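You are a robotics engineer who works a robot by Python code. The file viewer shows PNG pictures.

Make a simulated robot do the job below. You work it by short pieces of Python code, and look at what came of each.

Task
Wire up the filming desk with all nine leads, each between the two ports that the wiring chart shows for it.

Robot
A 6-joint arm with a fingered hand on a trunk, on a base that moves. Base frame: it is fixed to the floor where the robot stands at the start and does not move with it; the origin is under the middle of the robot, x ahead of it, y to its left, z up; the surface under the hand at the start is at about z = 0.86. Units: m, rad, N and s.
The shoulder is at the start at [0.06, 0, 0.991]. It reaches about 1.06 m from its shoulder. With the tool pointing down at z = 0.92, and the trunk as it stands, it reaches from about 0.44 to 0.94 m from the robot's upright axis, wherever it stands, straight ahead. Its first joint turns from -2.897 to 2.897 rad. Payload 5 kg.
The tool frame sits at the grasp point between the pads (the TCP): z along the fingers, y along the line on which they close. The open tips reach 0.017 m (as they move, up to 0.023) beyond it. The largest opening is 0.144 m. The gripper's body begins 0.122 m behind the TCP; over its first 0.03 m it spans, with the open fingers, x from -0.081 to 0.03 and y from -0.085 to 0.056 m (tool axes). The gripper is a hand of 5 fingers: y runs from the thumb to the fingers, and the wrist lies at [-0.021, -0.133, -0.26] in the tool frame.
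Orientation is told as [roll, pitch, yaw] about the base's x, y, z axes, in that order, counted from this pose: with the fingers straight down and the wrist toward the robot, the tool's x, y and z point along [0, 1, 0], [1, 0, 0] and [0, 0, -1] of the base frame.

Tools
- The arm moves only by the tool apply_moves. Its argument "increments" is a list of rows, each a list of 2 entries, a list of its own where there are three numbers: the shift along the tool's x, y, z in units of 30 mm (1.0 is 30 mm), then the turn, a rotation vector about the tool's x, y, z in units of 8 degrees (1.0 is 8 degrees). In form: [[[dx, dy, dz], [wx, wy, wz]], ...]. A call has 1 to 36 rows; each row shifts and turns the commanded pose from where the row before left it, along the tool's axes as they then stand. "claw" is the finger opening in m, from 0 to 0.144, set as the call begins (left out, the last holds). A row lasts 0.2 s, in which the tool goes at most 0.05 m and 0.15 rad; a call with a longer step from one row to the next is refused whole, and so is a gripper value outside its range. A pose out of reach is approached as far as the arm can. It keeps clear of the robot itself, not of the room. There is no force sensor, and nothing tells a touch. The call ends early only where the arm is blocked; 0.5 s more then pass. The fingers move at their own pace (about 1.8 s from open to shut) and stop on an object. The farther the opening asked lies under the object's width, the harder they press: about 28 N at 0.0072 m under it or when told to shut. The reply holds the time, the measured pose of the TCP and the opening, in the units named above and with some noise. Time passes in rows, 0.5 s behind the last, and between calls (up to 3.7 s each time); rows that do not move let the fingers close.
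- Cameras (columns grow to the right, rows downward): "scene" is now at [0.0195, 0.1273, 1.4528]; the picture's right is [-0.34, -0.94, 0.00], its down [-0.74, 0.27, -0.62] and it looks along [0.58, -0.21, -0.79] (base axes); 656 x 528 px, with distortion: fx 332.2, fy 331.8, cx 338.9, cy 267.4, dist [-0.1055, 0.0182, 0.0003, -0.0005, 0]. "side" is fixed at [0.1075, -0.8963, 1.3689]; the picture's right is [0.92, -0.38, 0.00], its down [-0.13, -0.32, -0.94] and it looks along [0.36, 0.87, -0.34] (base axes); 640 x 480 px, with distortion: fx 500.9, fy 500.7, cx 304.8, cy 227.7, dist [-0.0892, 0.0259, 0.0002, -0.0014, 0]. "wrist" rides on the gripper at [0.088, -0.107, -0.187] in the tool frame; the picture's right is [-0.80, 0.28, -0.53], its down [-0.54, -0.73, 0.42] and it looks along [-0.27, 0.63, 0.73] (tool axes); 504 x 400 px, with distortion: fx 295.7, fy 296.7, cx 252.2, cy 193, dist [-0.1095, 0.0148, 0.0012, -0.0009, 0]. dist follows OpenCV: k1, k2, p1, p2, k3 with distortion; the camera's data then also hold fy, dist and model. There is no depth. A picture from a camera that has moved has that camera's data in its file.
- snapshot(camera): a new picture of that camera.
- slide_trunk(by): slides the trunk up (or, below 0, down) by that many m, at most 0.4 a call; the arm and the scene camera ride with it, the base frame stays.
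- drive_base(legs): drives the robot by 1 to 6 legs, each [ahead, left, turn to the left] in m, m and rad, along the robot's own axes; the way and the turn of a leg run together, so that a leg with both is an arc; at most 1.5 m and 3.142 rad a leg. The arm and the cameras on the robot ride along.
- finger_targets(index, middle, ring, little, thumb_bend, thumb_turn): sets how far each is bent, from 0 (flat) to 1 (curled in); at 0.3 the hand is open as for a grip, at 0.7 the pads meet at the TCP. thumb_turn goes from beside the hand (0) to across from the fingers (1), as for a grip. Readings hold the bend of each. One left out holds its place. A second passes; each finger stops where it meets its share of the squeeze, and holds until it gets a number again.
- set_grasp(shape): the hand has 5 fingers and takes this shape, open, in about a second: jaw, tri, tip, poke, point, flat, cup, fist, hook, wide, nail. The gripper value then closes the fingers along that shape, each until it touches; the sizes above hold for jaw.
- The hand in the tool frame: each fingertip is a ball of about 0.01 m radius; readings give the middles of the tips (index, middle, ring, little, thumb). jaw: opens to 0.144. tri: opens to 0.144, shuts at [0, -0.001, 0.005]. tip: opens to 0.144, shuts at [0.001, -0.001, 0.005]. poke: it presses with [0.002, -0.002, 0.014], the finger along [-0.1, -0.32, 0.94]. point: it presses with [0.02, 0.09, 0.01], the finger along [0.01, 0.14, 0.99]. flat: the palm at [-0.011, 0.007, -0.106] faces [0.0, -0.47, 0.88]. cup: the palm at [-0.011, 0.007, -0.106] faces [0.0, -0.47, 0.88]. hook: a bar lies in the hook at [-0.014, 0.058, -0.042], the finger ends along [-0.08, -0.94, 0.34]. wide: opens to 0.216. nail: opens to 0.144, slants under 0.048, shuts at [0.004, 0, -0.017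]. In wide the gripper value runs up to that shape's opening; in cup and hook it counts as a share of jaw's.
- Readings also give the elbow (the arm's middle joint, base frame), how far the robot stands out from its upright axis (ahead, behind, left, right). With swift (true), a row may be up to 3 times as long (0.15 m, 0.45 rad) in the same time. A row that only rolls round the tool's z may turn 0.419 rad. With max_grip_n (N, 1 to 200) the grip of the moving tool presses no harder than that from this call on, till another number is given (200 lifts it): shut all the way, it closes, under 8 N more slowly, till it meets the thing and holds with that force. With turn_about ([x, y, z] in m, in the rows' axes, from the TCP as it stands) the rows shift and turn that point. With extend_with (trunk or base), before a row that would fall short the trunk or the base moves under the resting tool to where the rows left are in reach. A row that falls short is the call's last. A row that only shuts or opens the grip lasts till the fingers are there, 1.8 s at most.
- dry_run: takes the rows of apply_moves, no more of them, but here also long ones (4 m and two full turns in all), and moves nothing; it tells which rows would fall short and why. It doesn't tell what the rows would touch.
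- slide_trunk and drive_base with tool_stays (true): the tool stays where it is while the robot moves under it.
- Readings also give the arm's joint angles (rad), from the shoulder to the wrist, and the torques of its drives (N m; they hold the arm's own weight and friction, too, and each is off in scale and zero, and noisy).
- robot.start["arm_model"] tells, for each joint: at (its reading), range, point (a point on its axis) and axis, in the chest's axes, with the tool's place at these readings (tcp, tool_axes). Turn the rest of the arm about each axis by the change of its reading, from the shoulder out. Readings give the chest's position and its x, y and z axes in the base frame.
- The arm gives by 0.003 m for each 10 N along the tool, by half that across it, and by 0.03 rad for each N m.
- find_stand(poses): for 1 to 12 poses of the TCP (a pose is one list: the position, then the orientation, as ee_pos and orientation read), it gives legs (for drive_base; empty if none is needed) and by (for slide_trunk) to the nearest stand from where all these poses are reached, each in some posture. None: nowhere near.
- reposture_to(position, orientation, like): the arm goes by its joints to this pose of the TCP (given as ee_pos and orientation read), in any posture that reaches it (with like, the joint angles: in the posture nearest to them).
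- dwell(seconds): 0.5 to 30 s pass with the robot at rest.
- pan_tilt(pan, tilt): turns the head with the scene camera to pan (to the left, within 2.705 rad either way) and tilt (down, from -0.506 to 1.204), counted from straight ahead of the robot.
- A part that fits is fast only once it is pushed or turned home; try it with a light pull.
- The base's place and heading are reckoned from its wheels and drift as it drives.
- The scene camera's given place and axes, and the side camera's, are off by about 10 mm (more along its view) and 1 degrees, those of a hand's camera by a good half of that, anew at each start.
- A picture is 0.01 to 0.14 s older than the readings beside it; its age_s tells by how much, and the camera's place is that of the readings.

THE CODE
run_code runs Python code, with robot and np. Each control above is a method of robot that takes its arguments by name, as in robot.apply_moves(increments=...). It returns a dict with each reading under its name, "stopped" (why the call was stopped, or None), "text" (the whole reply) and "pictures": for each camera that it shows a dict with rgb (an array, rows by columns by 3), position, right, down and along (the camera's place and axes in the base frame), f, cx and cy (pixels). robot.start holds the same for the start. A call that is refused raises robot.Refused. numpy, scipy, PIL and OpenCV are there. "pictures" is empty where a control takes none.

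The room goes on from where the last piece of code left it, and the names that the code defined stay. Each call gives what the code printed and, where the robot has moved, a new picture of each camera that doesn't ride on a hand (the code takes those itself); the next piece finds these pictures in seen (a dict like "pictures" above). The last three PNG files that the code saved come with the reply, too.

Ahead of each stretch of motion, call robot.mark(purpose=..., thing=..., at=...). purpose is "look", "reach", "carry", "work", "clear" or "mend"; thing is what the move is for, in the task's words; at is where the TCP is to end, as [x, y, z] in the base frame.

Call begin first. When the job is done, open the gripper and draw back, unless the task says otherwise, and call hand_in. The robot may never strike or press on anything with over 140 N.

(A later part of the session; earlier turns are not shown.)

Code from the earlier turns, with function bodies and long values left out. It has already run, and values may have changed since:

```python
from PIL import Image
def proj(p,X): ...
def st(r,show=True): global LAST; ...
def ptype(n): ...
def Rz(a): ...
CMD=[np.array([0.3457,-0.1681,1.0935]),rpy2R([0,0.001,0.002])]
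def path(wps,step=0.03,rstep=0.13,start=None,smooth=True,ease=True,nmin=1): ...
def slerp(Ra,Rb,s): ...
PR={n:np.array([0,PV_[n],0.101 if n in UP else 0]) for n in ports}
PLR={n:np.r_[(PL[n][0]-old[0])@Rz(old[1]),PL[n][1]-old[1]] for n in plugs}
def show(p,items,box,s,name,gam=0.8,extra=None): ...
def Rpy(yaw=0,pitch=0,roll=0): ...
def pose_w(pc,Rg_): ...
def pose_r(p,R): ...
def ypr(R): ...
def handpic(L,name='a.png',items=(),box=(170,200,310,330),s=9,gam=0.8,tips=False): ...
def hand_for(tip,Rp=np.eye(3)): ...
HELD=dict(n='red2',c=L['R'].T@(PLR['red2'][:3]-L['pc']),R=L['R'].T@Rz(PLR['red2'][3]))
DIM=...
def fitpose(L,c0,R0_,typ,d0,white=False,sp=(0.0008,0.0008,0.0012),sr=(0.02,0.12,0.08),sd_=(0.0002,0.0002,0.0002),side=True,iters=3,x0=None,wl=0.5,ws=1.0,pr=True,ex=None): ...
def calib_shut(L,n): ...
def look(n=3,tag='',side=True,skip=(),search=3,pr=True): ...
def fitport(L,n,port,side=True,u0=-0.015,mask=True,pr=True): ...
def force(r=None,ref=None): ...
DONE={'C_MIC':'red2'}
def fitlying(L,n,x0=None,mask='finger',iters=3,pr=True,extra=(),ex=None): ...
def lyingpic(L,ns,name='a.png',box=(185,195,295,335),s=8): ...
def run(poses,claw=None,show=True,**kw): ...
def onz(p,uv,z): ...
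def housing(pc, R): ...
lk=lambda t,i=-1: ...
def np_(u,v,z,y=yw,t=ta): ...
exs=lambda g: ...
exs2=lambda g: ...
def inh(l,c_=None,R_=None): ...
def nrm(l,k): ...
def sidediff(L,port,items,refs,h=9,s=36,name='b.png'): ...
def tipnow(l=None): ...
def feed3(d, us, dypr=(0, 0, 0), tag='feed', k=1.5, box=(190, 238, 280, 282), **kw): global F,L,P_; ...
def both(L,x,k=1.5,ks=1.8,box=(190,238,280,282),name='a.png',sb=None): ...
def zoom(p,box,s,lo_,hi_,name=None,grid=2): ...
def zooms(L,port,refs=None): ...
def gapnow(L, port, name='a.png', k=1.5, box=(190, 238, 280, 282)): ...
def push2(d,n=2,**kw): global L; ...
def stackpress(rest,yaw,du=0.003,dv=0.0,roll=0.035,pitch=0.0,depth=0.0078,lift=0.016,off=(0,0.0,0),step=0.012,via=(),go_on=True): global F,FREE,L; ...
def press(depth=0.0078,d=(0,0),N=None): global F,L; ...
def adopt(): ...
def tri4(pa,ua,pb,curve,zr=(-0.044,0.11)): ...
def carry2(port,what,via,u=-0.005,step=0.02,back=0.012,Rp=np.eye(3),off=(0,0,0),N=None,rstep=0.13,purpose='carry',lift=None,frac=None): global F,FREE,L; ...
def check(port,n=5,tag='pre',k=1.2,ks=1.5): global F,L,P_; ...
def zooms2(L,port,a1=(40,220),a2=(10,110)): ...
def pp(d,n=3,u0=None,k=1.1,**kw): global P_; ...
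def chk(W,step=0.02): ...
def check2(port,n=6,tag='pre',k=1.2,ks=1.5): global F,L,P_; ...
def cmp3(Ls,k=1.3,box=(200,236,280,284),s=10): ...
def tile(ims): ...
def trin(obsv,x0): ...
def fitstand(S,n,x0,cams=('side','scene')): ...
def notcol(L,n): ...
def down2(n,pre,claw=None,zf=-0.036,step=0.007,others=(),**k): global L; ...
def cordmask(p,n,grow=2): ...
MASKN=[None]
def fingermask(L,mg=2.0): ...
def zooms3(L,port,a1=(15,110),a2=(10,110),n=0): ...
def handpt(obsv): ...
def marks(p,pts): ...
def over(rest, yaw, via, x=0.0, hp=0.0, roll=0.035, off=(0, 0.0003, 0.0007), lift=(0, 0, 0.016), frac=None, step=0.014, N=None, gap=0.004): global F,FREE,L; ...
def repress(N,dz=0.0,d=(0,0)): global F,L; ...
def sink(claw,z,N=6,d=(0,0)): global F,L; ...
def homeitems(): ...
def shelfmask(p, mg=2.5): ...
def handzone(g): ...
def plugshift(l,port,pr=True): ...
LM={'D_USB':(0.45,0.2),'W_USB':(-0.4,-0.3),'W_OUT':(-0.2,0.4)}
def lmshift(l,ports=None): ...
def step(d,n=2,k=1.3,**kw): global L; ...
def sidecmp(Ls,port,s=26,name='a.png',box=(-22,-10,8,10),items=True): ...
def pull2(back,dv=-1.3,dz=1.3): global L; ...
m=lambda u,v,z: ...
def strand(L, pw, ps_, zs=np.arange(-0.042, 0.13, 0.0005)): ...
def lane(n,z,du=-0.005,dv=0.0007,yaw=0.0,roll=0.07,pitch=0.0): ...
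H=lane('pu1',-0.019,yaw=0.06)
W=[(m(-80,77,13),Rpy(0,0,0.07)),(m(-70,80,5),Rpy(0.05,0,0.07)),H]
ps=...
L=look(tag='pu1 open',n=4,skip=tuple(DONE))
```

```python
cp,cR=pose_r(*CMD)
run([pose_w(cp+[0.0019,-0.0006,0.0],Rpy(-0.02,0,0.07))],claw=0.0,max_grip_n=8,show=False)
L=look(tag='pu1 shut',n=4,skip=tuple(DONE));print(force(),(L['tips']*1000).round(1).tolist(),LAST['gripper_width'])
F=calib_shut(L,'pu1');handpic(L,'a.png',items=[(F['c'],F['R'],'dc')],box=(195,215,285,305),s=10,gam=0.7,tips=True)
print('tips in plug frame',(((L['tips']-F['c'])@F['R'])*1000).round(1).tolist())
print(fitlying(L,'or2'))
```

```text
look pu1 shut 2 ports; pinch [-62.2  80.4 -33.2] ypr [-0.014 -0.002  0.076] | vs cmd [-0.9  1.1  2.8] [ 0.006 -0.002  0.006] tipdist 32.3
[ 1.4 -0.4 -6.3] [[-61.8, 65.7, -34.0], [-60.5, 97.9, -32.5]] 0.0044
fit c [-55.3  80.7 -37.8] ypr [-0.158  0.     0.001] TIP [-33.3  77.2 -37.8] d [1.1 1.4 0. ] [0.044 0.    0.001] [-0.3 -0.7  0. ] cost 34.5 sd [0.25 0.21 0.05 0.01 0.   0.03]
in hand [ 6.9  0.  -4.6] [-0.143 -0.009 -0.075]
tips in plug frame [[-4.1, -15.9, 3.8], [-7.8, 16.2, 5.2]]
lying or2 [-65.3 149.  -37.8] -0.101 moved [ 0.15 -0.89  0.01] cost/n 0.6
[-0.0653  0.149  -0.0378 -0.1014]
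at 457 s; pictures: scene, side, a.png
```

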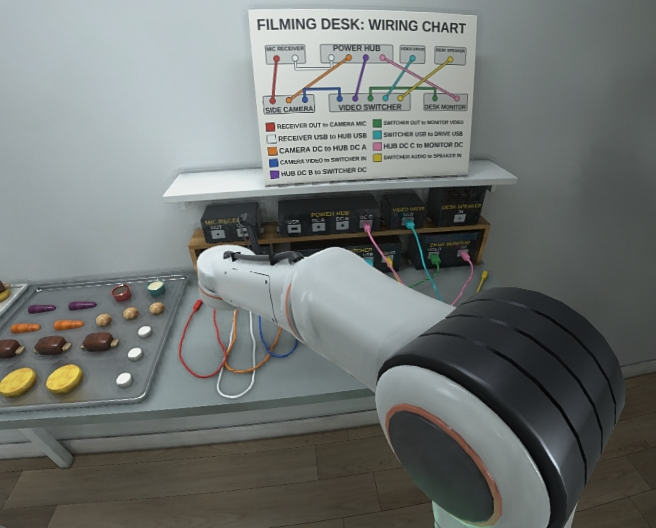

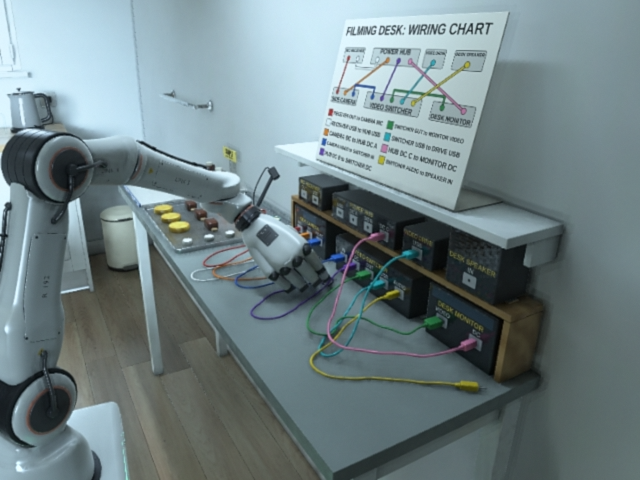

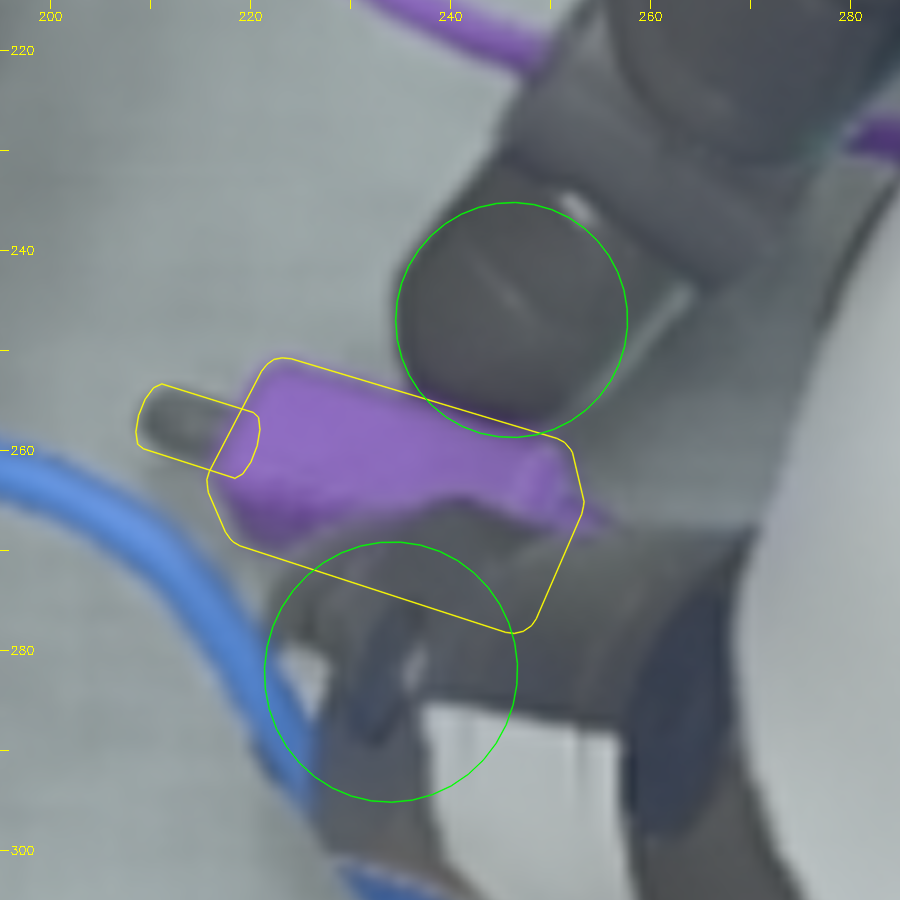

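```python
PLR['or2']=np.array([-0.0654,0.1493,-0.0378,-0.105])
over('or2',-0.08,[m(-74,82,10),m(-78,104,24),m(-76,134,20),m(-70,147,2)],x=-0.004,lift=(-0.003,0,0.016),N=9,frac=[0.2,0.5,0.9,1.0],step=0.016)
```

```text
rows 13 camera gap 72.0
look pu1 over or2 3 ports; pinch [-69.6 150.4 -14.9] ypr [ 0.065 -0.004  0.039] | vs cmd [-0.3  0.4  1.2] [ 0.002 -0.003  0.004] tipdist 29.9
fit c [-62.3 151.8 -21. ] ypr [ 0.019  0.145 -0.063] TIP [-40.2 152.2 -24.2] d [ 1.   0.7 -1.3] [ 0.103  0.148 -0.026] [ 0.1 -0.2 -0.1] cost 54.6 sd [0.35 0.32 0.62 0.02 0.03 0.03]
held plug in rest frame [ 2.8  2.8 16.8] tips [[-0.2, -12.4, 22.6], [-6.9, 16.8, 21.8]] contact z -25.4
at 460 s; pictures: scene, side, a.png
```

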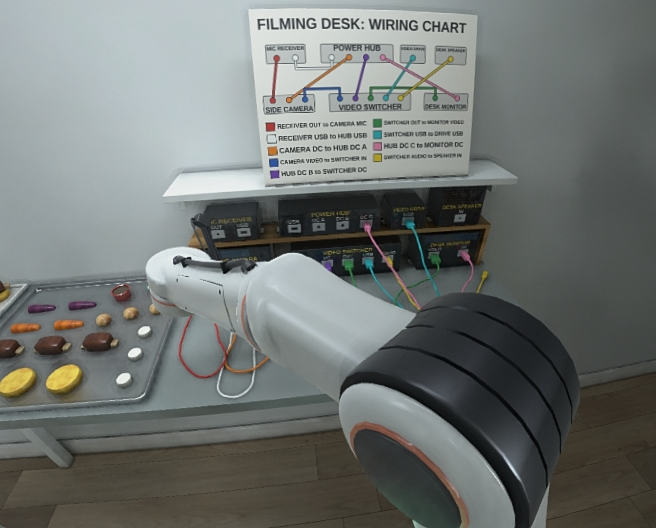

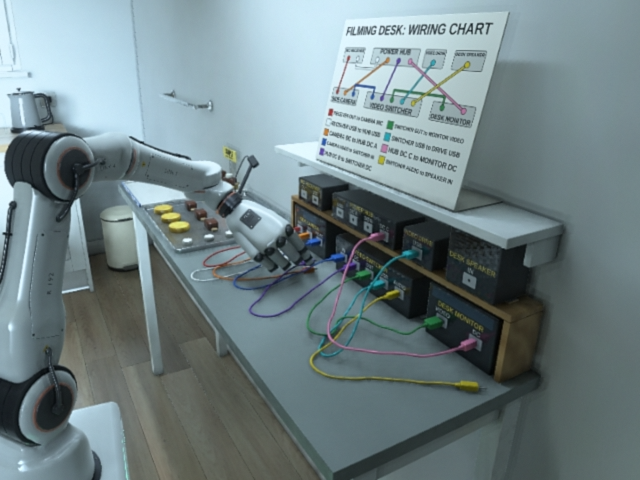

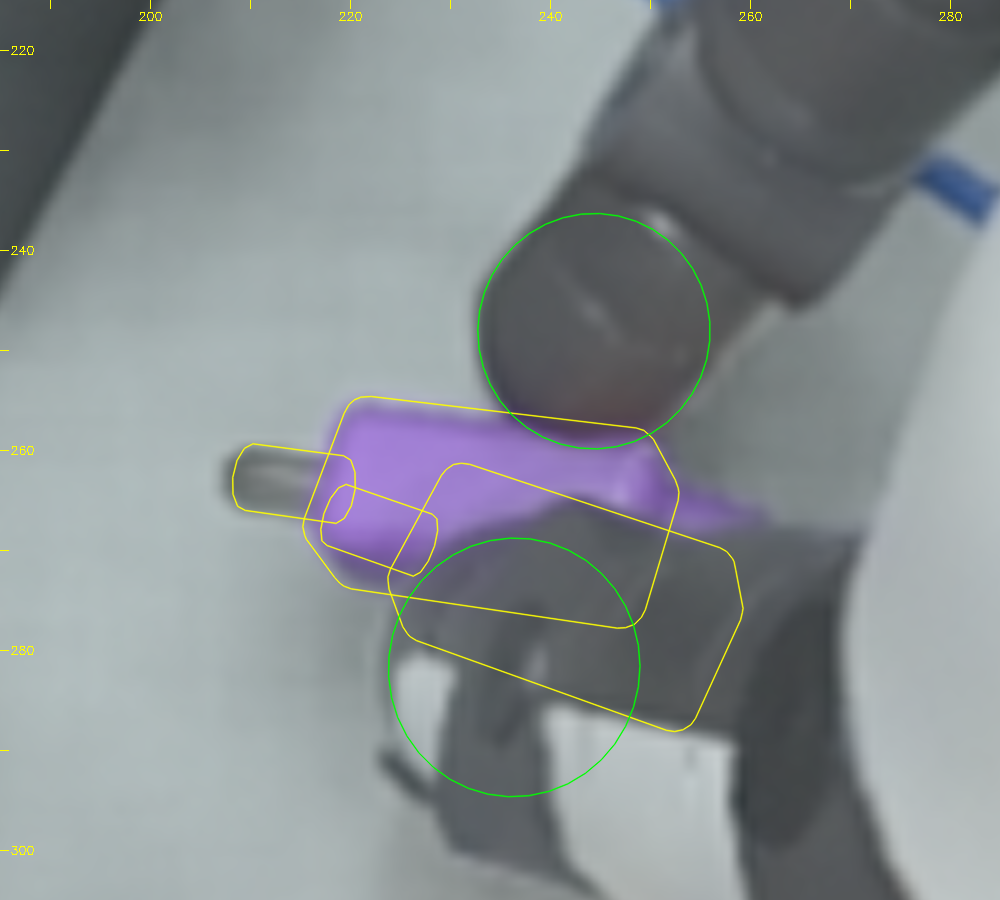

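```python
cp,cR=pose_r(*CMD);print(cp*1000)
R1=Rpy(0.0,0,0.035)
run([pose_w(cp+[-0.0005,-0.0016,-0.002],slerp(cR,R1,0.6)),pose_w(cp+[-0.0008,-0.0019,-0.0046],R1)],show=False)
L=look(tag='pu1 on or2',n=4,skip=tuple(DONE));print(force(),LAST['gripper_width'])
F=fitpose(L,np.r_[F['c'][:2]+[-0.0008,-0.0023],-0.0254],Rpy(-0.04,0.05,0),'dc',HELD['d'],sp=(0.002,0.002,0.0006),sr=(0.1,0.08,0.04),sd_=(0.0003,0.0003,0.0002),side=False,iters=5)
print('held plug in rest frame',(((F['c']-PLR['or2'][:3])@Rz(PLR['or2'][3]))*1000).round(1),'tips in plug frame',(((L['tips']-F['c'])@F['R'])*1000).round(1).tolist())
handpic(L,'a.png',items=[(F['c'],F['R'],'dc'),(PLR['or2'][:3],Rz(PLR['or2'][3]),'dc')],box=(185,215,285,305),s=10,gam=0.7,tips=True)
b=proj(L['side'],F['c'])[0];box=(b[0]-25,b[1]-14,b[0]+15,b[1]+14)
Image.fromarray(np.vstack([show(L['side'],y,box,24,None,0.7) for y in([(F['c'],F['R'],'dc'),(PLR['or2'][:3],Rz(PLR['or2'][3]),'dc')],[])])).save('b.png')
```

```text
[-69.3759 149.9865 -16.0963]
look pu1 on or2 3 ports; pinch [-70.3 148.1 -20.9] ypr [ 0.004 -0.002  0.037] | vs cmd [-0.2  0.1 -0.2] [ 0.004 -0.002  0.002] tipdist 29.9
[-1.1  0.2 -0. ] 0.0027
fit c [-63.9 150.4 -25.2] ypr [ 0.015  0.062 -0.032] TIP [-41.6 150.7 -26.6] d [-0.8  0.9  0.2] [ 0.055  0.012 -0.035] [ 0.1 -0.1 -0.1] cost 40.5 sd [0.33 0.35 0.55 0.02 0.04 0.03]
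held plug in rest frame [ 1.3  1.3 12.6] tips in plug frame [[-5.0, -15.8, 3.2], [-6.2, 14.0, 3.3]]
at 462 s; pictures: scene, side, a.png, b.png
```

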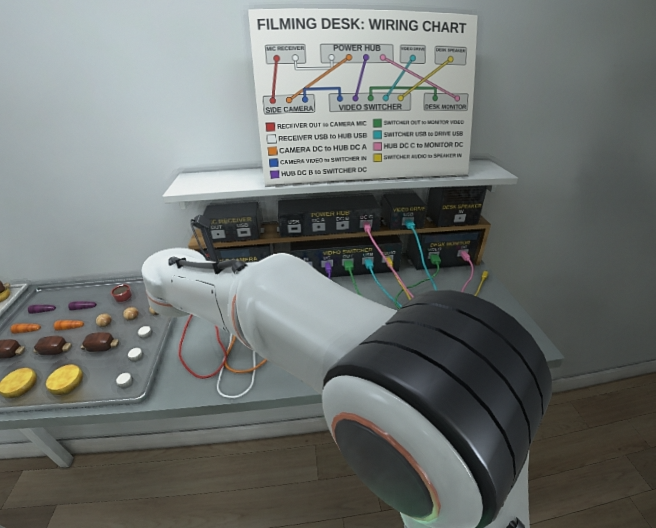

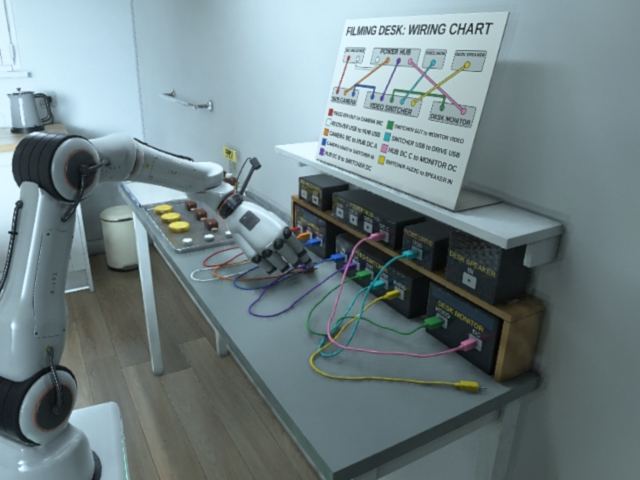

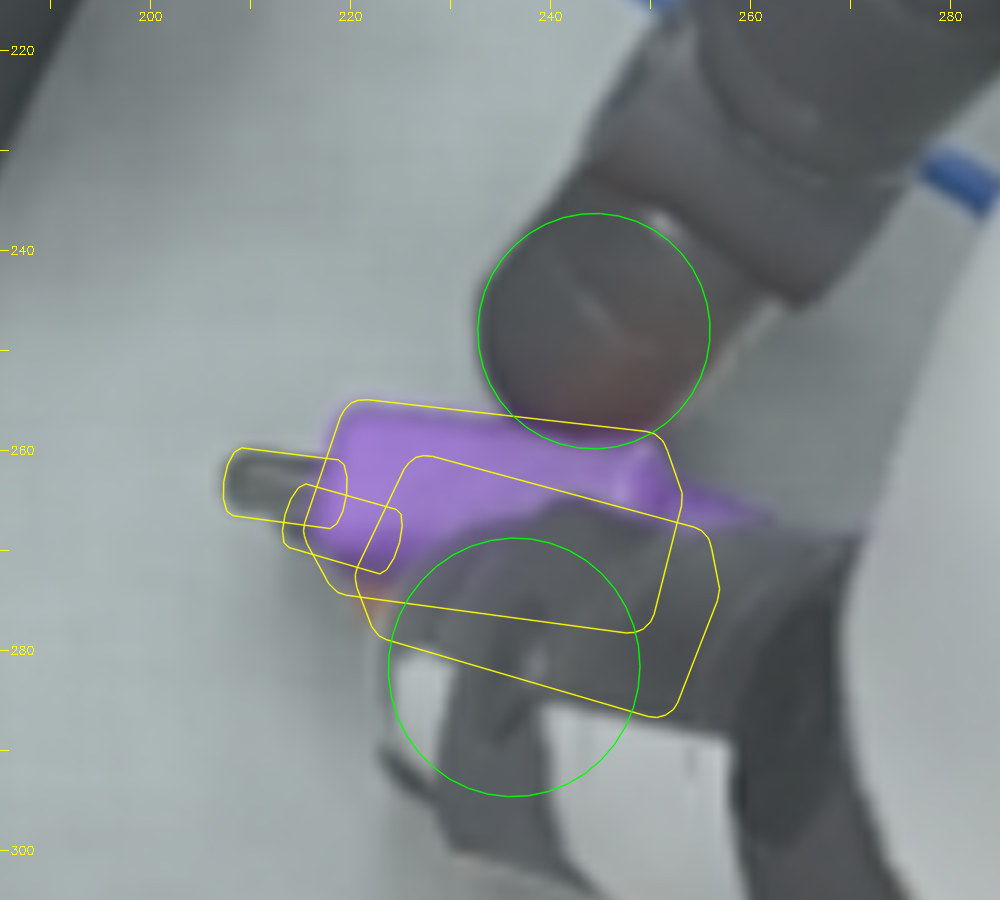

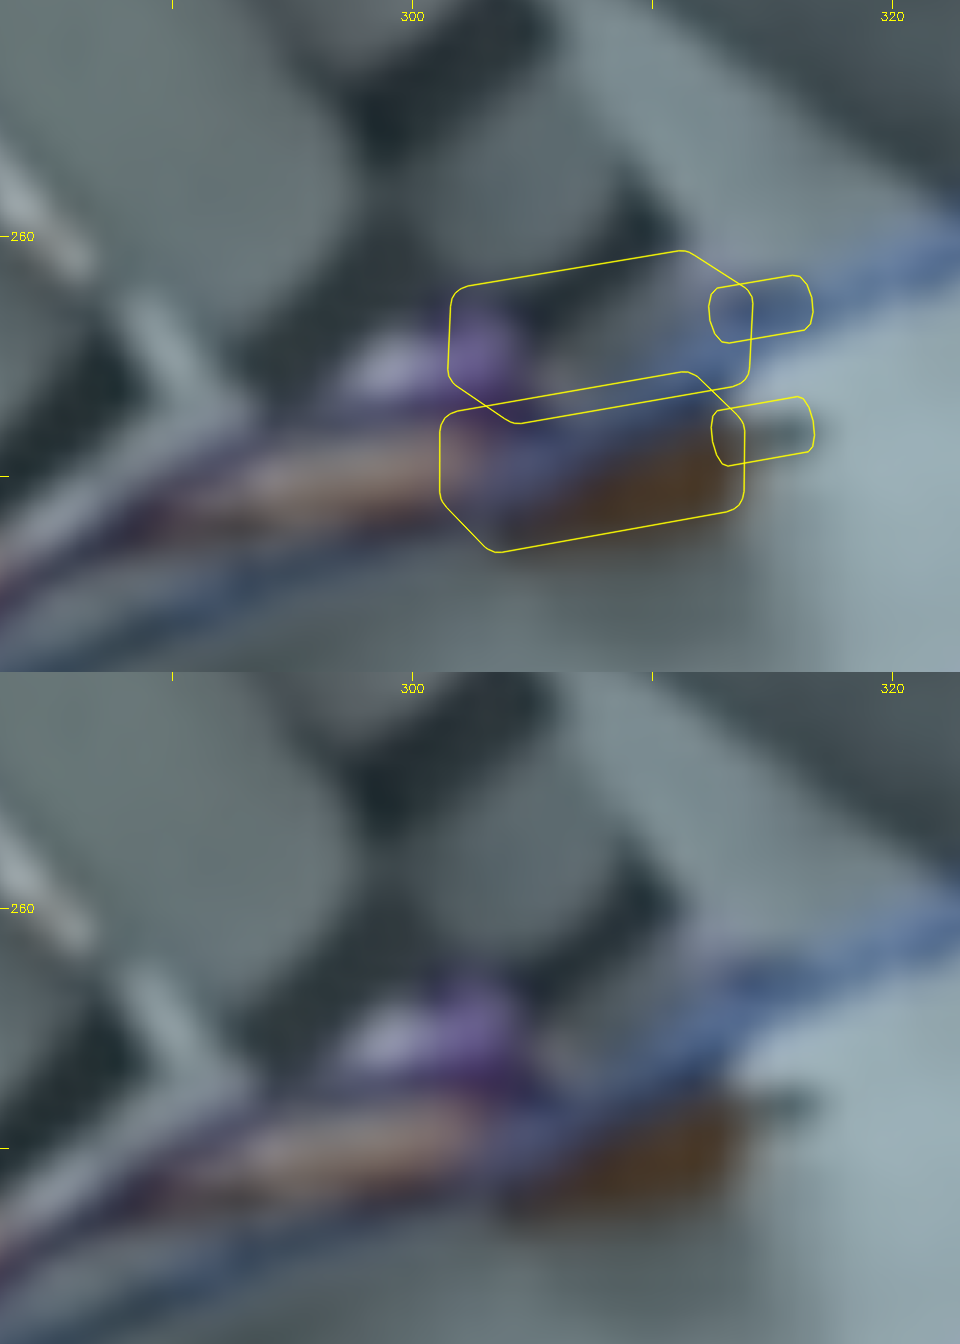

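```python
sink(0.011,-0.0257,d=(0.8,0.3))
```

```text
look pu1 sunk 3 ports; pinch [-69.4 149.2 -25.7] ypr [ 0.004 -0.002  0.038] | vs cmd [-0.   0.8 -0. ] [ 0.004 -0.002  0.003] tipdist 34.8
[-0.3  0.2  0.1] 0.0069
fit c [-62.6 153.1 -25.3] ypr [0.26  0.006 0.003] TIP [-40.9 158.9 -25.4] d [1.5 2.2 0.1] [0.245 0.006 0.003] [0.2 0.  0.1] cost 28.8 sd [0.18 0.2  0.29 0.01 0.02 0.02]
tips in plug frame [[-9.6, -18.1, -0.8], [-2.8, 16.0, -0.8]]
at 462 s; pictures: scene, side, b.png
```

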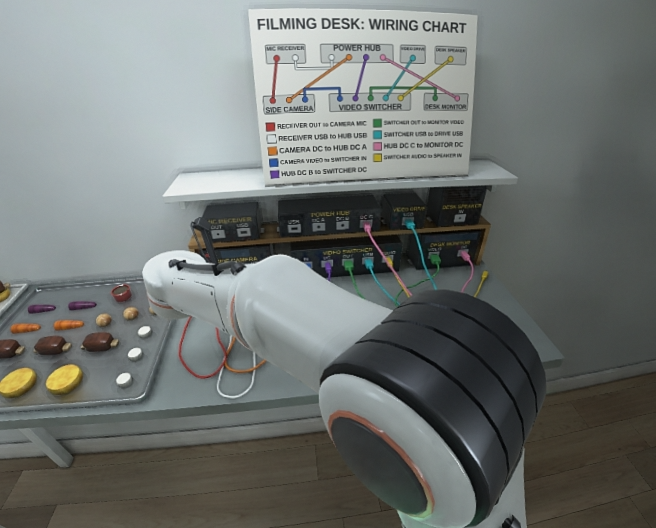

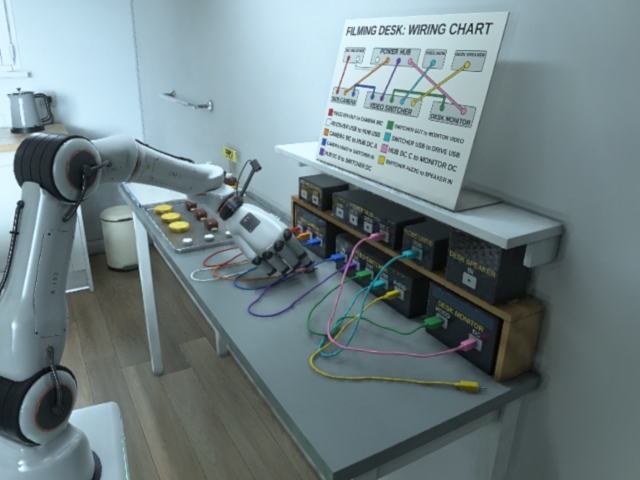

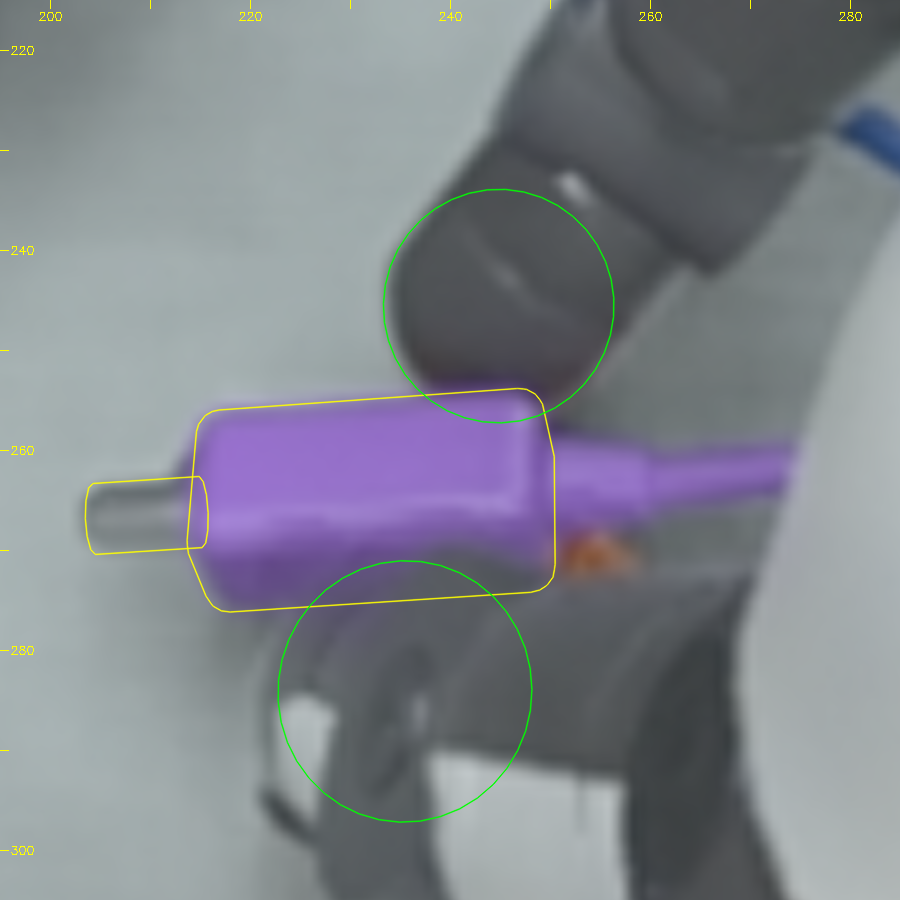

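```python
cp,cR=pose_r(*CMD)
run([pose_w(cp+np.array([0.0012,0.0012,0])*f,Rpy(0.25*f,0,0.035)) for f in(0.35,0.7,1)],show=False)
L=look(tag='pu1 turned',n=4,skip=tuple(DONE));print(force(),LAST['gripper_width'])
F=fitpose(L,np.r_[F['c'][:2],stackpress.z],Rz(0.3),'dc',HELD['d'],sp=(0.003,0.003,0.0003),sr=(0.15,0.02,0.03),sd_=(0.0003,0.0003,0.0002),side=False,iters=5)
print('tips in plug frame',(((L['tips']-F['c'])@F['R'])*1000).round(1).tolist())
handpic(L,'b.png',items=[(F['c'],F['R'],'dc')],box=(195,215,285,305),s=10,gam=0.7,tips=True)
```

```text
look pu1 turned 3 ports; pinch [-68.8 150.6 -25. ] ypr [ 0.257 -0.002  0.04 ] | vs cmd [-0.6  1.   0.7] [ 0.007 -0.001  0.005] tipdist 30.2
[-0.7  0.1  0. ] 0.011
fit c [-61.6 153.4 -25.3] ypr [ 0.407  0.004 -0.003] TIP [-41.1 162.3 -25.4] d [1.  0.2 0.1] [ 0.107  0.004 -0.003] [ 0.2 -0.   0. ] cost 30.9 sd [0.24 0.2  0.29 0.01 0.02 0.03]
tips in plug frame [[-8.9, -14.9, 1.9], [-4.8, 14.9, 1.1]]
at 464 s; pictures: scene, side, b.png
```

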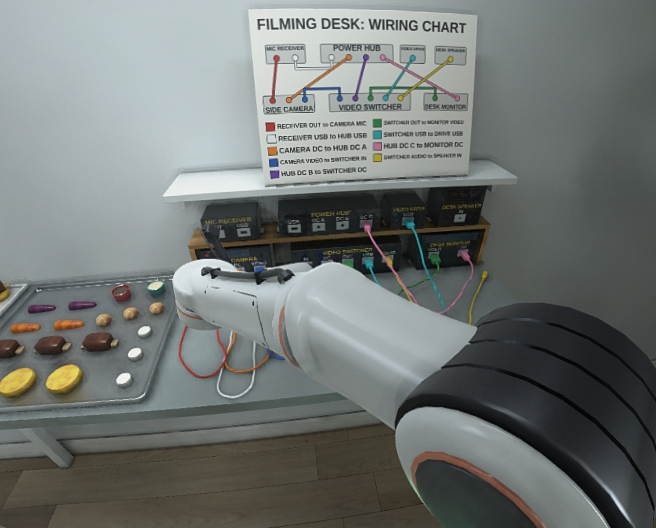

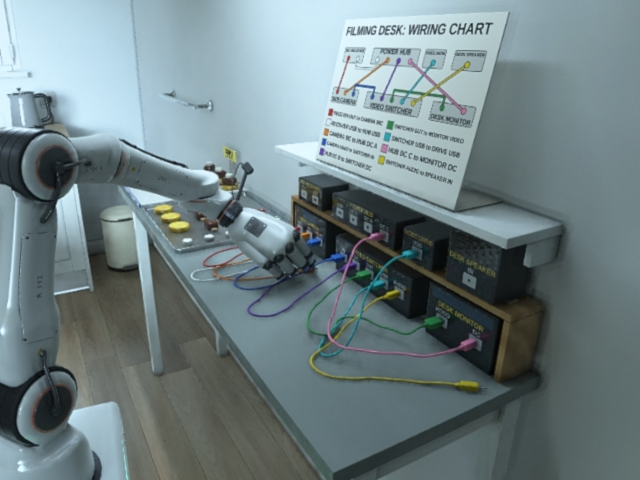

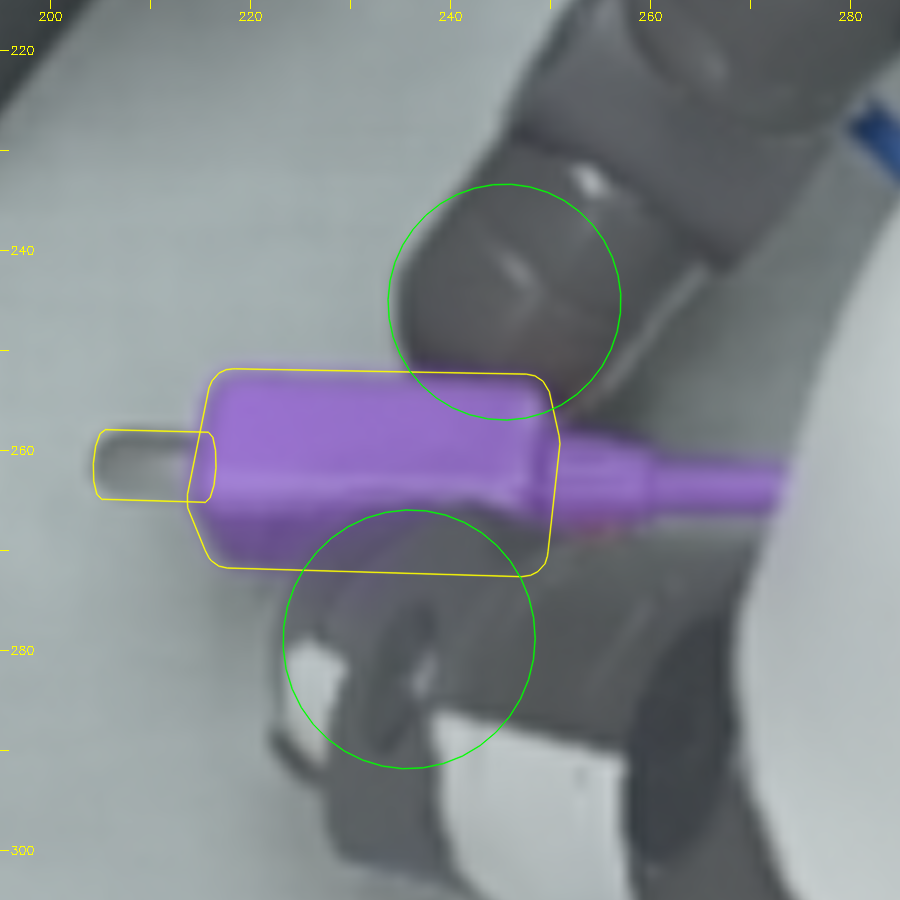

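```python
sink(0.0,-0.0268,N=16,d=(0.6,0.2));adopt()
```

```text
look pu1 sunk 3 ports; pinch [-67.9 150.7 -26. ] ypr [ 0.255 -0.003  0.04 ] | vs cmd [-0.3  0.9  0.8] [ 0.005 -0.001  0.005] tipdist 28.3
[-0.1  0.2 -0.2] 0.0107
fit c [-60.9 153.7 -25.3] ypr [ 0.396  0.001 -0.   ] TIP [-40.2 162.4 -25.4] d [0.8 0.3 0.1] [-0.011  0.001 -0.   ] [ 0.1 -0.1  0. ] cost 21.8 sd [0.26 0.19 0.29 0.01 0.02 0.03]
tips in plug frame [[-9.1, -13.6, 0.5], [-5.6, 14.4, -1.0]]
in hand [7.6 1.2 0.6] [ 0.141  0.009 -0.039]
at 464 s; pictures: scene, side, b.png
```

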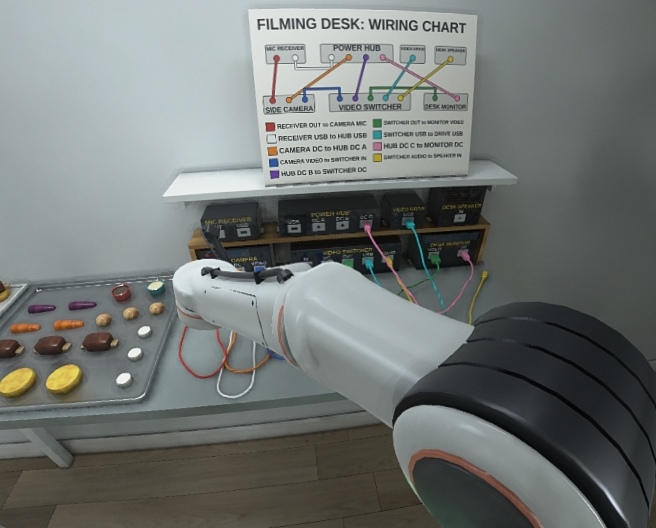

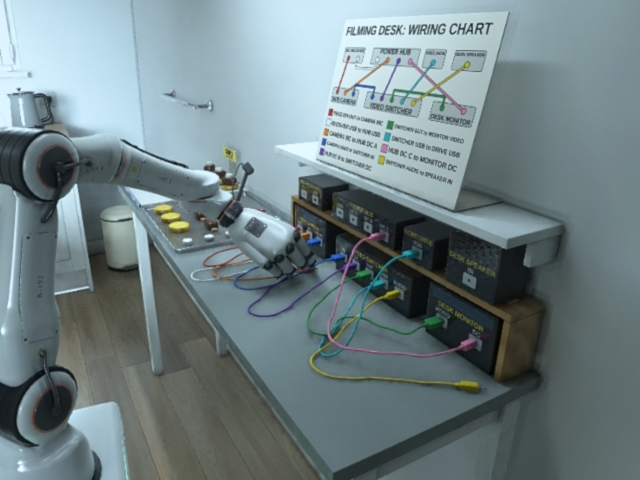

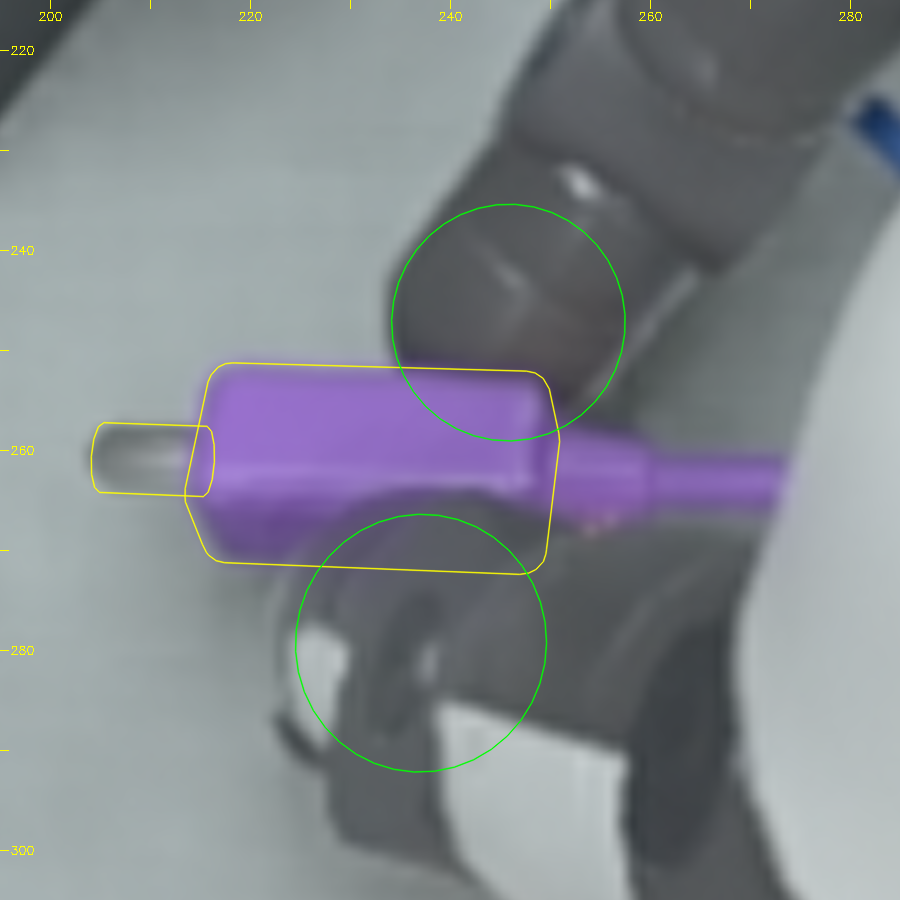

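```python
Rp=Rpy(0.02,-0.015,-0.03)
pc,Rh=hand_for(PR['H_B']+[-0.005,0,0],Rp);print(pc*1000,ypr(Rh),housing(pc,Rh))
carry2('H_B','purple plug to hub DC B',[m(-76,135,22),m(-78,80,68),m(-64,28,98)],Rp=Rp,N=17,lift=np.array([-0.002,0,0.016]),off=(0,0,0.0005),frac=[0.2,0.6,0.95])
```

```text
[-34.9735  12.3172  99.9182] [-0.1207 -0.0222  0.0125] 89.5
rows 18 camera gap 90.0
look pu1 pre 0 ports; pinch [-35.7  11.4 100.6] ypr [-0.116 -0.026  0.015] | vs cmd [-0.8 -0.9  0.2] [ 0.004 -0.004  0.002] tipdist 28.3
[] 0.011 [0.0014, 0.0126, 0.0051] [-0.0006, -0.0156, 0.0046] [0. 0. 0.]
fit c [-28.9  11.7 101.3] ypr [ 0.002 -0.058 -0.025] TIP [ -6.5  11.8 102.6] d [-0.9  0.1 -0.2] [-0.023 -0.038  0.002] [-0.  0.  0.] cost 22.0 sd [0.3  0.34 0.55 0.02 0.03 0.04]
tip by calibration [-5.8 -0.7  0.8] by picture [-6.5 -1.2  1.6]
at 469 s; pictures: scene, side, a.png
```

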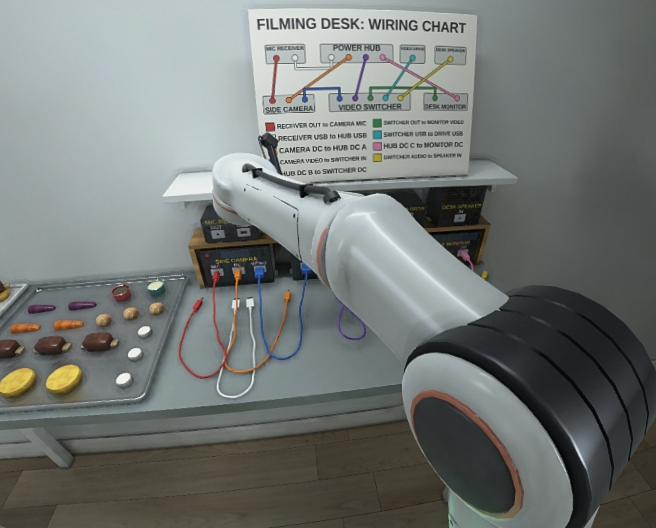

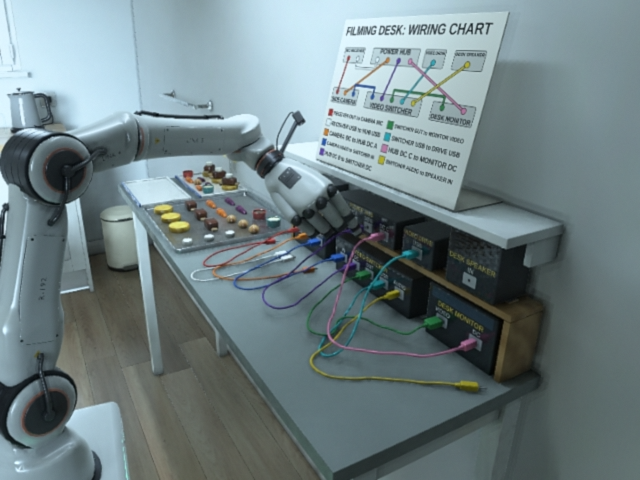

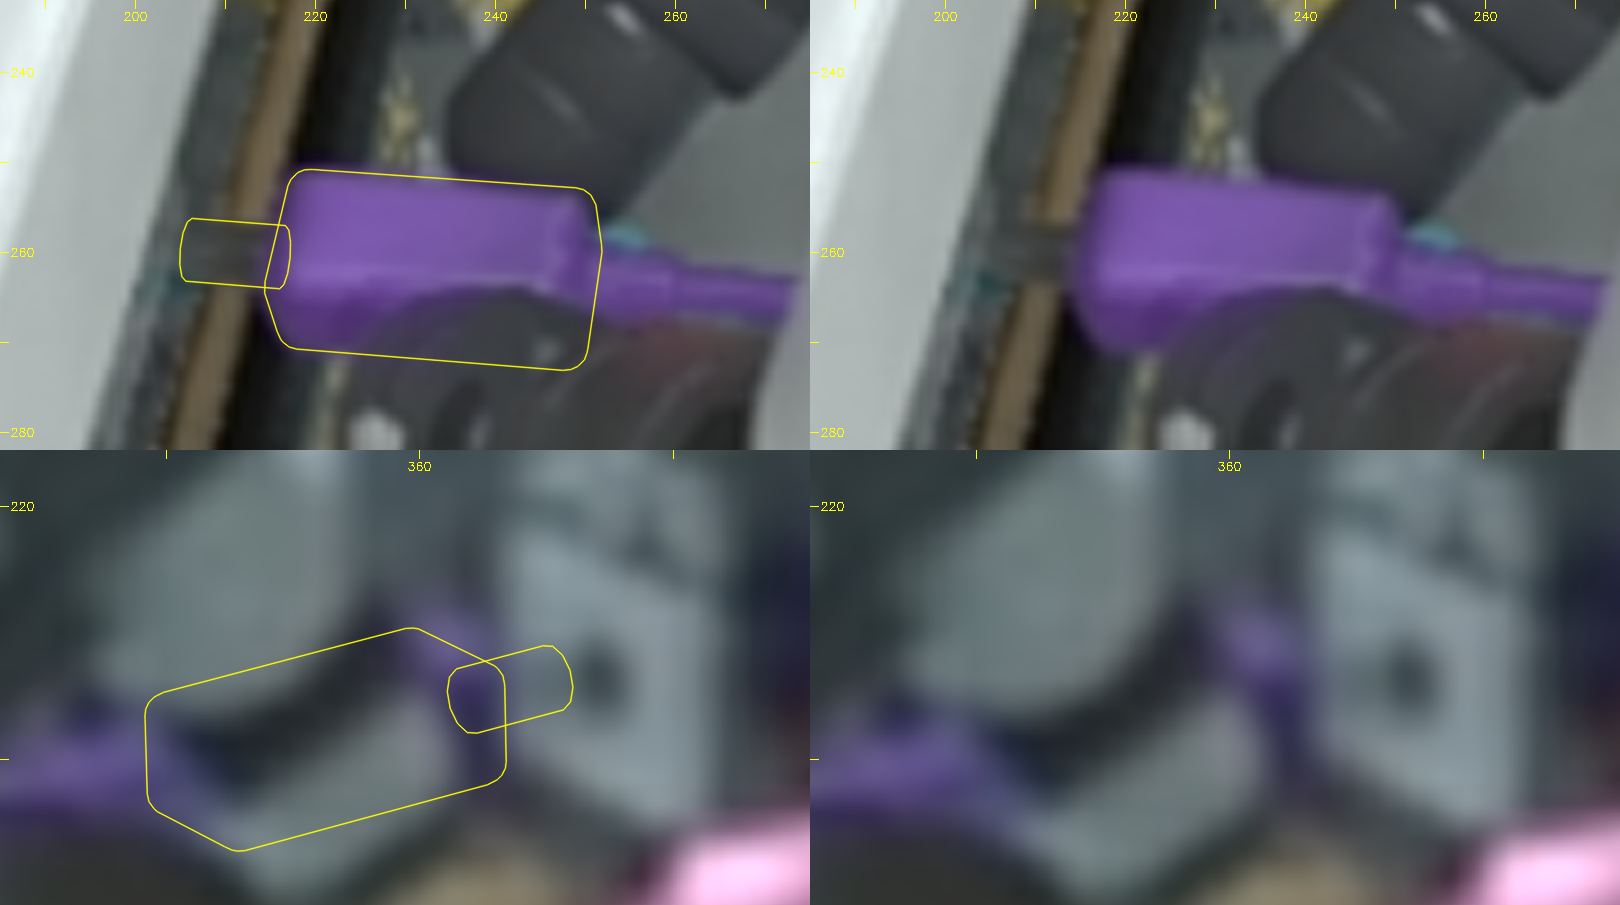

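```python
L=look(tag='pu1 zoom',n=10,skip=tuple(DONE)+('H_B',))
items=[(PR[p]-[DIM[ptype(n)][0]/2+0.0002,0,0],np.eye(3),ptype(n)) for p,n in DONE.items() if p in('H_C','D_USB','W_OUT','W_USB','W_AUD','W_DC','W_IN','M_VID','M_DC')]
show(nrm(L,1.2),items,(130,110,330,400),5,'a.png',0.8)
zooms2(L,'H_B',(15,110),(10,160))
```

```text
look pu1 zoom 0 ports; pinch [-35.7  11.4 100.6] ypr [-0.116 -0.026  0.015] | vs cmd [-0.8 -0.9  0.1] [ 0.004 -0.004  0.002] tipdist 28.3
port at [198.45 261.68] [367.43 226.8 ]
at 469 s; pictures: a.png, b.png
```

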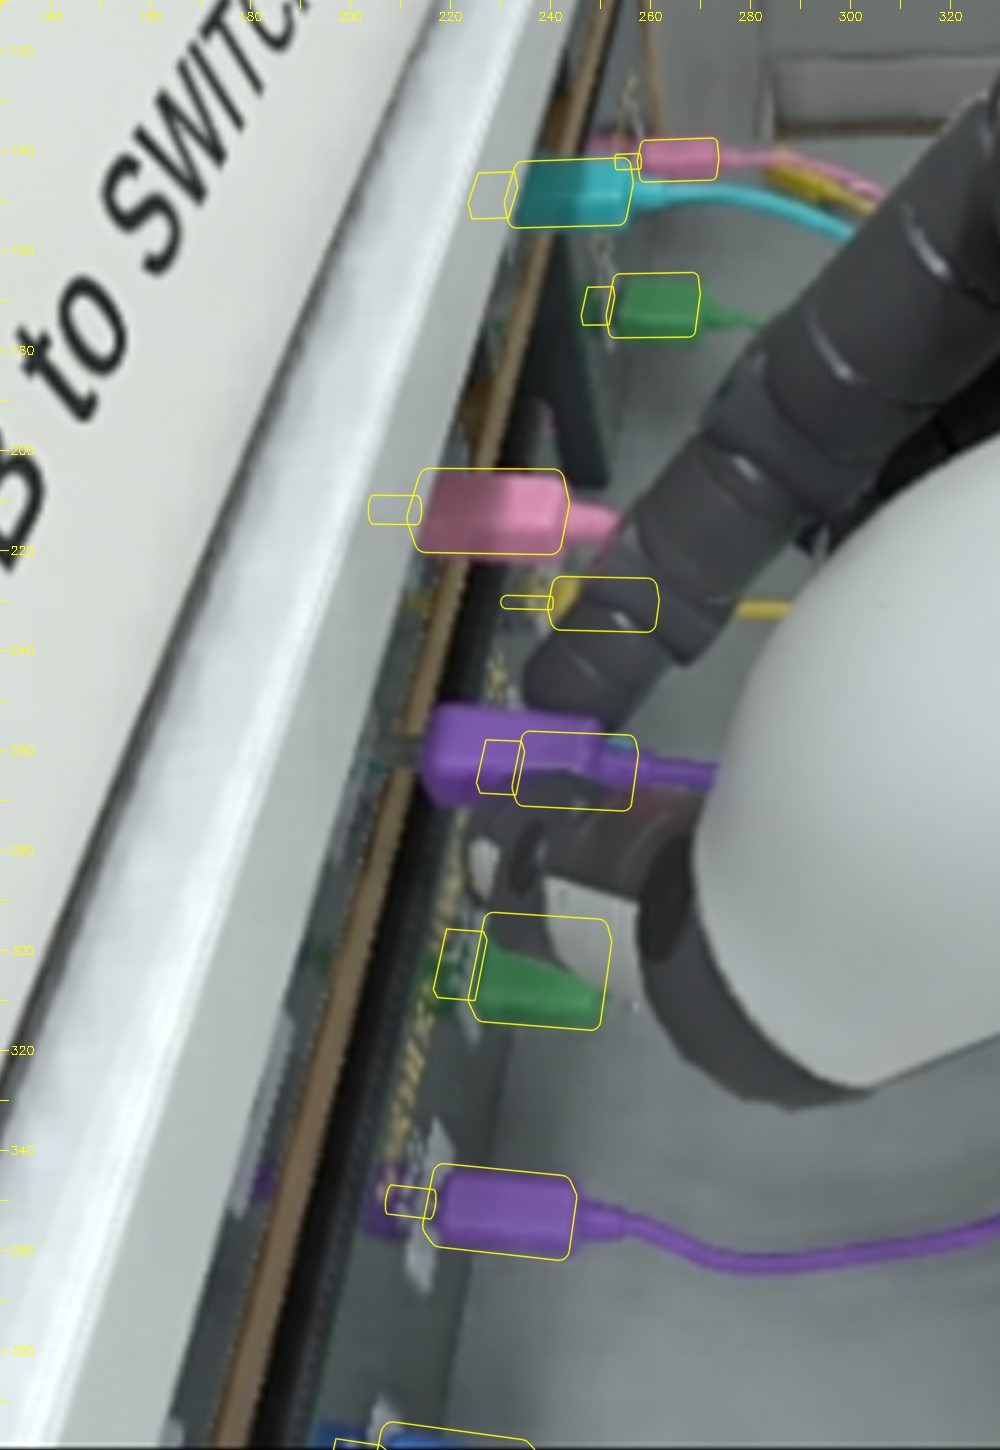

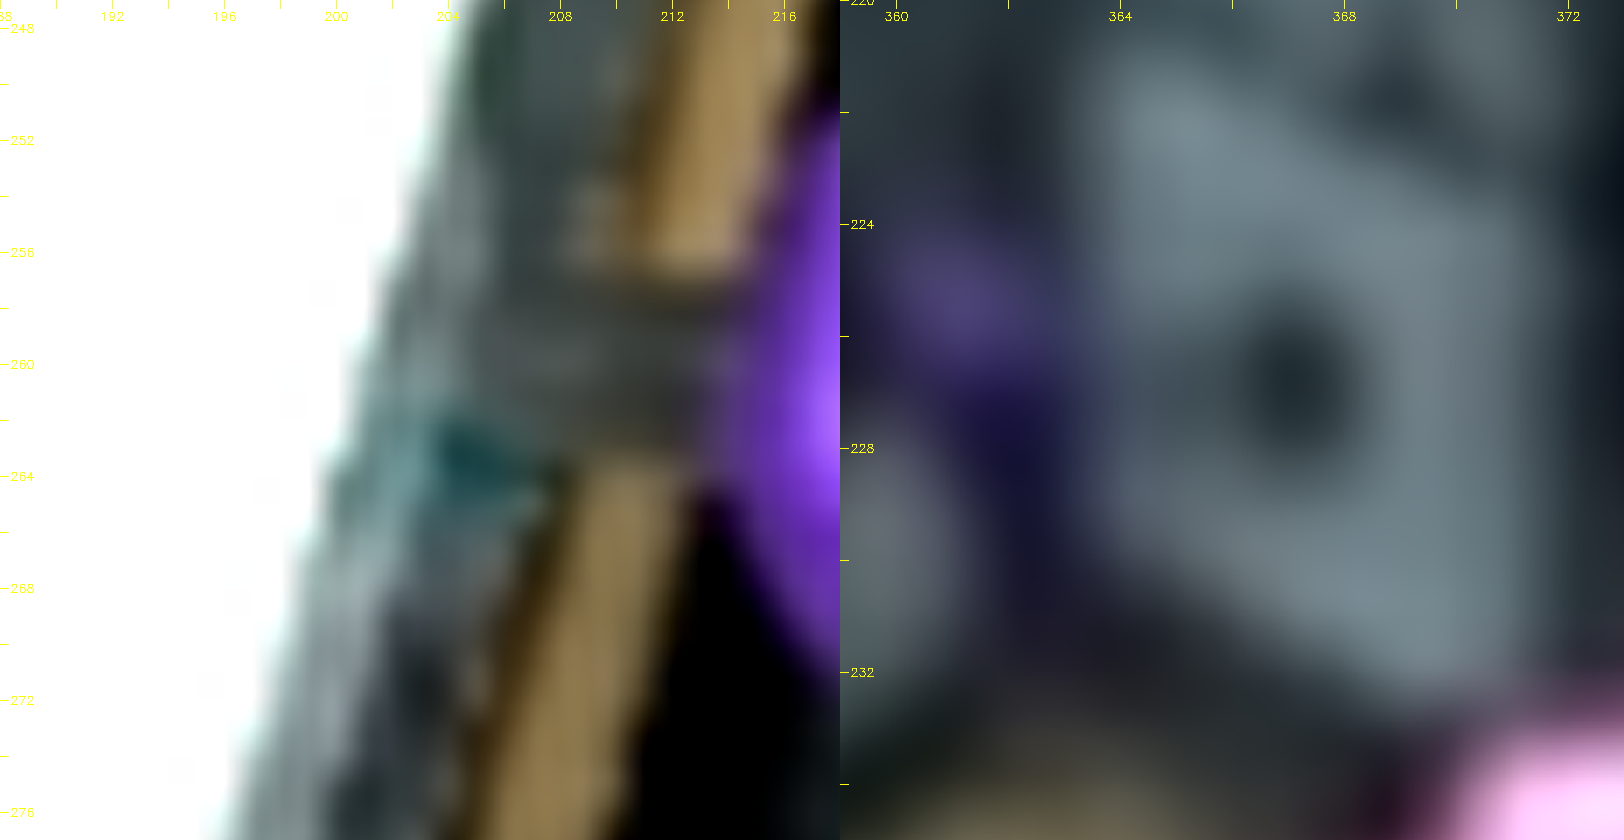

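```python
print(LM);sh=lmshift(L,['H_C','D_USB','M_VID','M_DC','W_OUT'])
def pxshift(L,ports):
    o=[]
    for p in ports:
        r=plugshift(L,p,pr=False)
        if r is None: continue
        c=PR[p]-[DIM[ptype(DONE[p])][0]/2+0.0002,0,0];c2=c+np.r_[LM.get(p,(0,0)),0]/1000
        o.append(proj(L['cam'],r[0])[0]-proj(L['cam'],c2)[0]);print(p,o[-1].round(2))
    return np.array(o)
o=pxshift(L,['H_C','D_USB','M_VID','M_DC'])
def jac(cam,X): return np.array([(proj(cam,X+d*0.001)[0]-proj(cam,X)[0]) for d in np.eye(3)]).T
def solve(L,port,dw,ds,ws=1.0):
    J=np.vstack([jac(L['cam'],PR[port]),jac(L['side'],PR[port])*ws]);y=np.r_[dw,np.array(ds)*ws]
    x,res,_,_=np.linalg.lstsq(J,y,rcond=None);print('tip - hole mm',x.round(2),'res px',(J@x-y).round(2));return x
print(jac(L['cam'],PR['H_B']).round(2),jac(L['side'],PR['H_B']).round(2))
print('fit tip px',proj(L['cam'],F['tip'])[0].round(2),proj(L['side'],F['tip'])[0].round(2))
```

```text
{'D_USB': (0.45, 0.2), 'W_USB': (-0.4, -0.3), 'W_OUT': (-0.2, 0.4)}
landmark shifts {'H_C': [-0.61, 1.59], 'D_USB': [-1.06, 1.06], 'M_VID': [-3.73, 4.81], 'M_DC': [0.27, 0.54], 'W_OUT': [-0.74, -1.25]}
H_C [0.32 1.3 ]
D_USB [0.76 0.51]
M_VID [2.02 1.94]
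M_DC [-0.18  0.18]
[[-1.17 -0.31 -0.32]
 [-0.06  1.06 -0.69]] [[ 0.39 -0.28  0.02]
 [-0.08 -0.15 -0.45]]
fit tip px [206.05 259.69] [365.23 226.79]
at 469 s; pictures: none, as the robot has not moved
```

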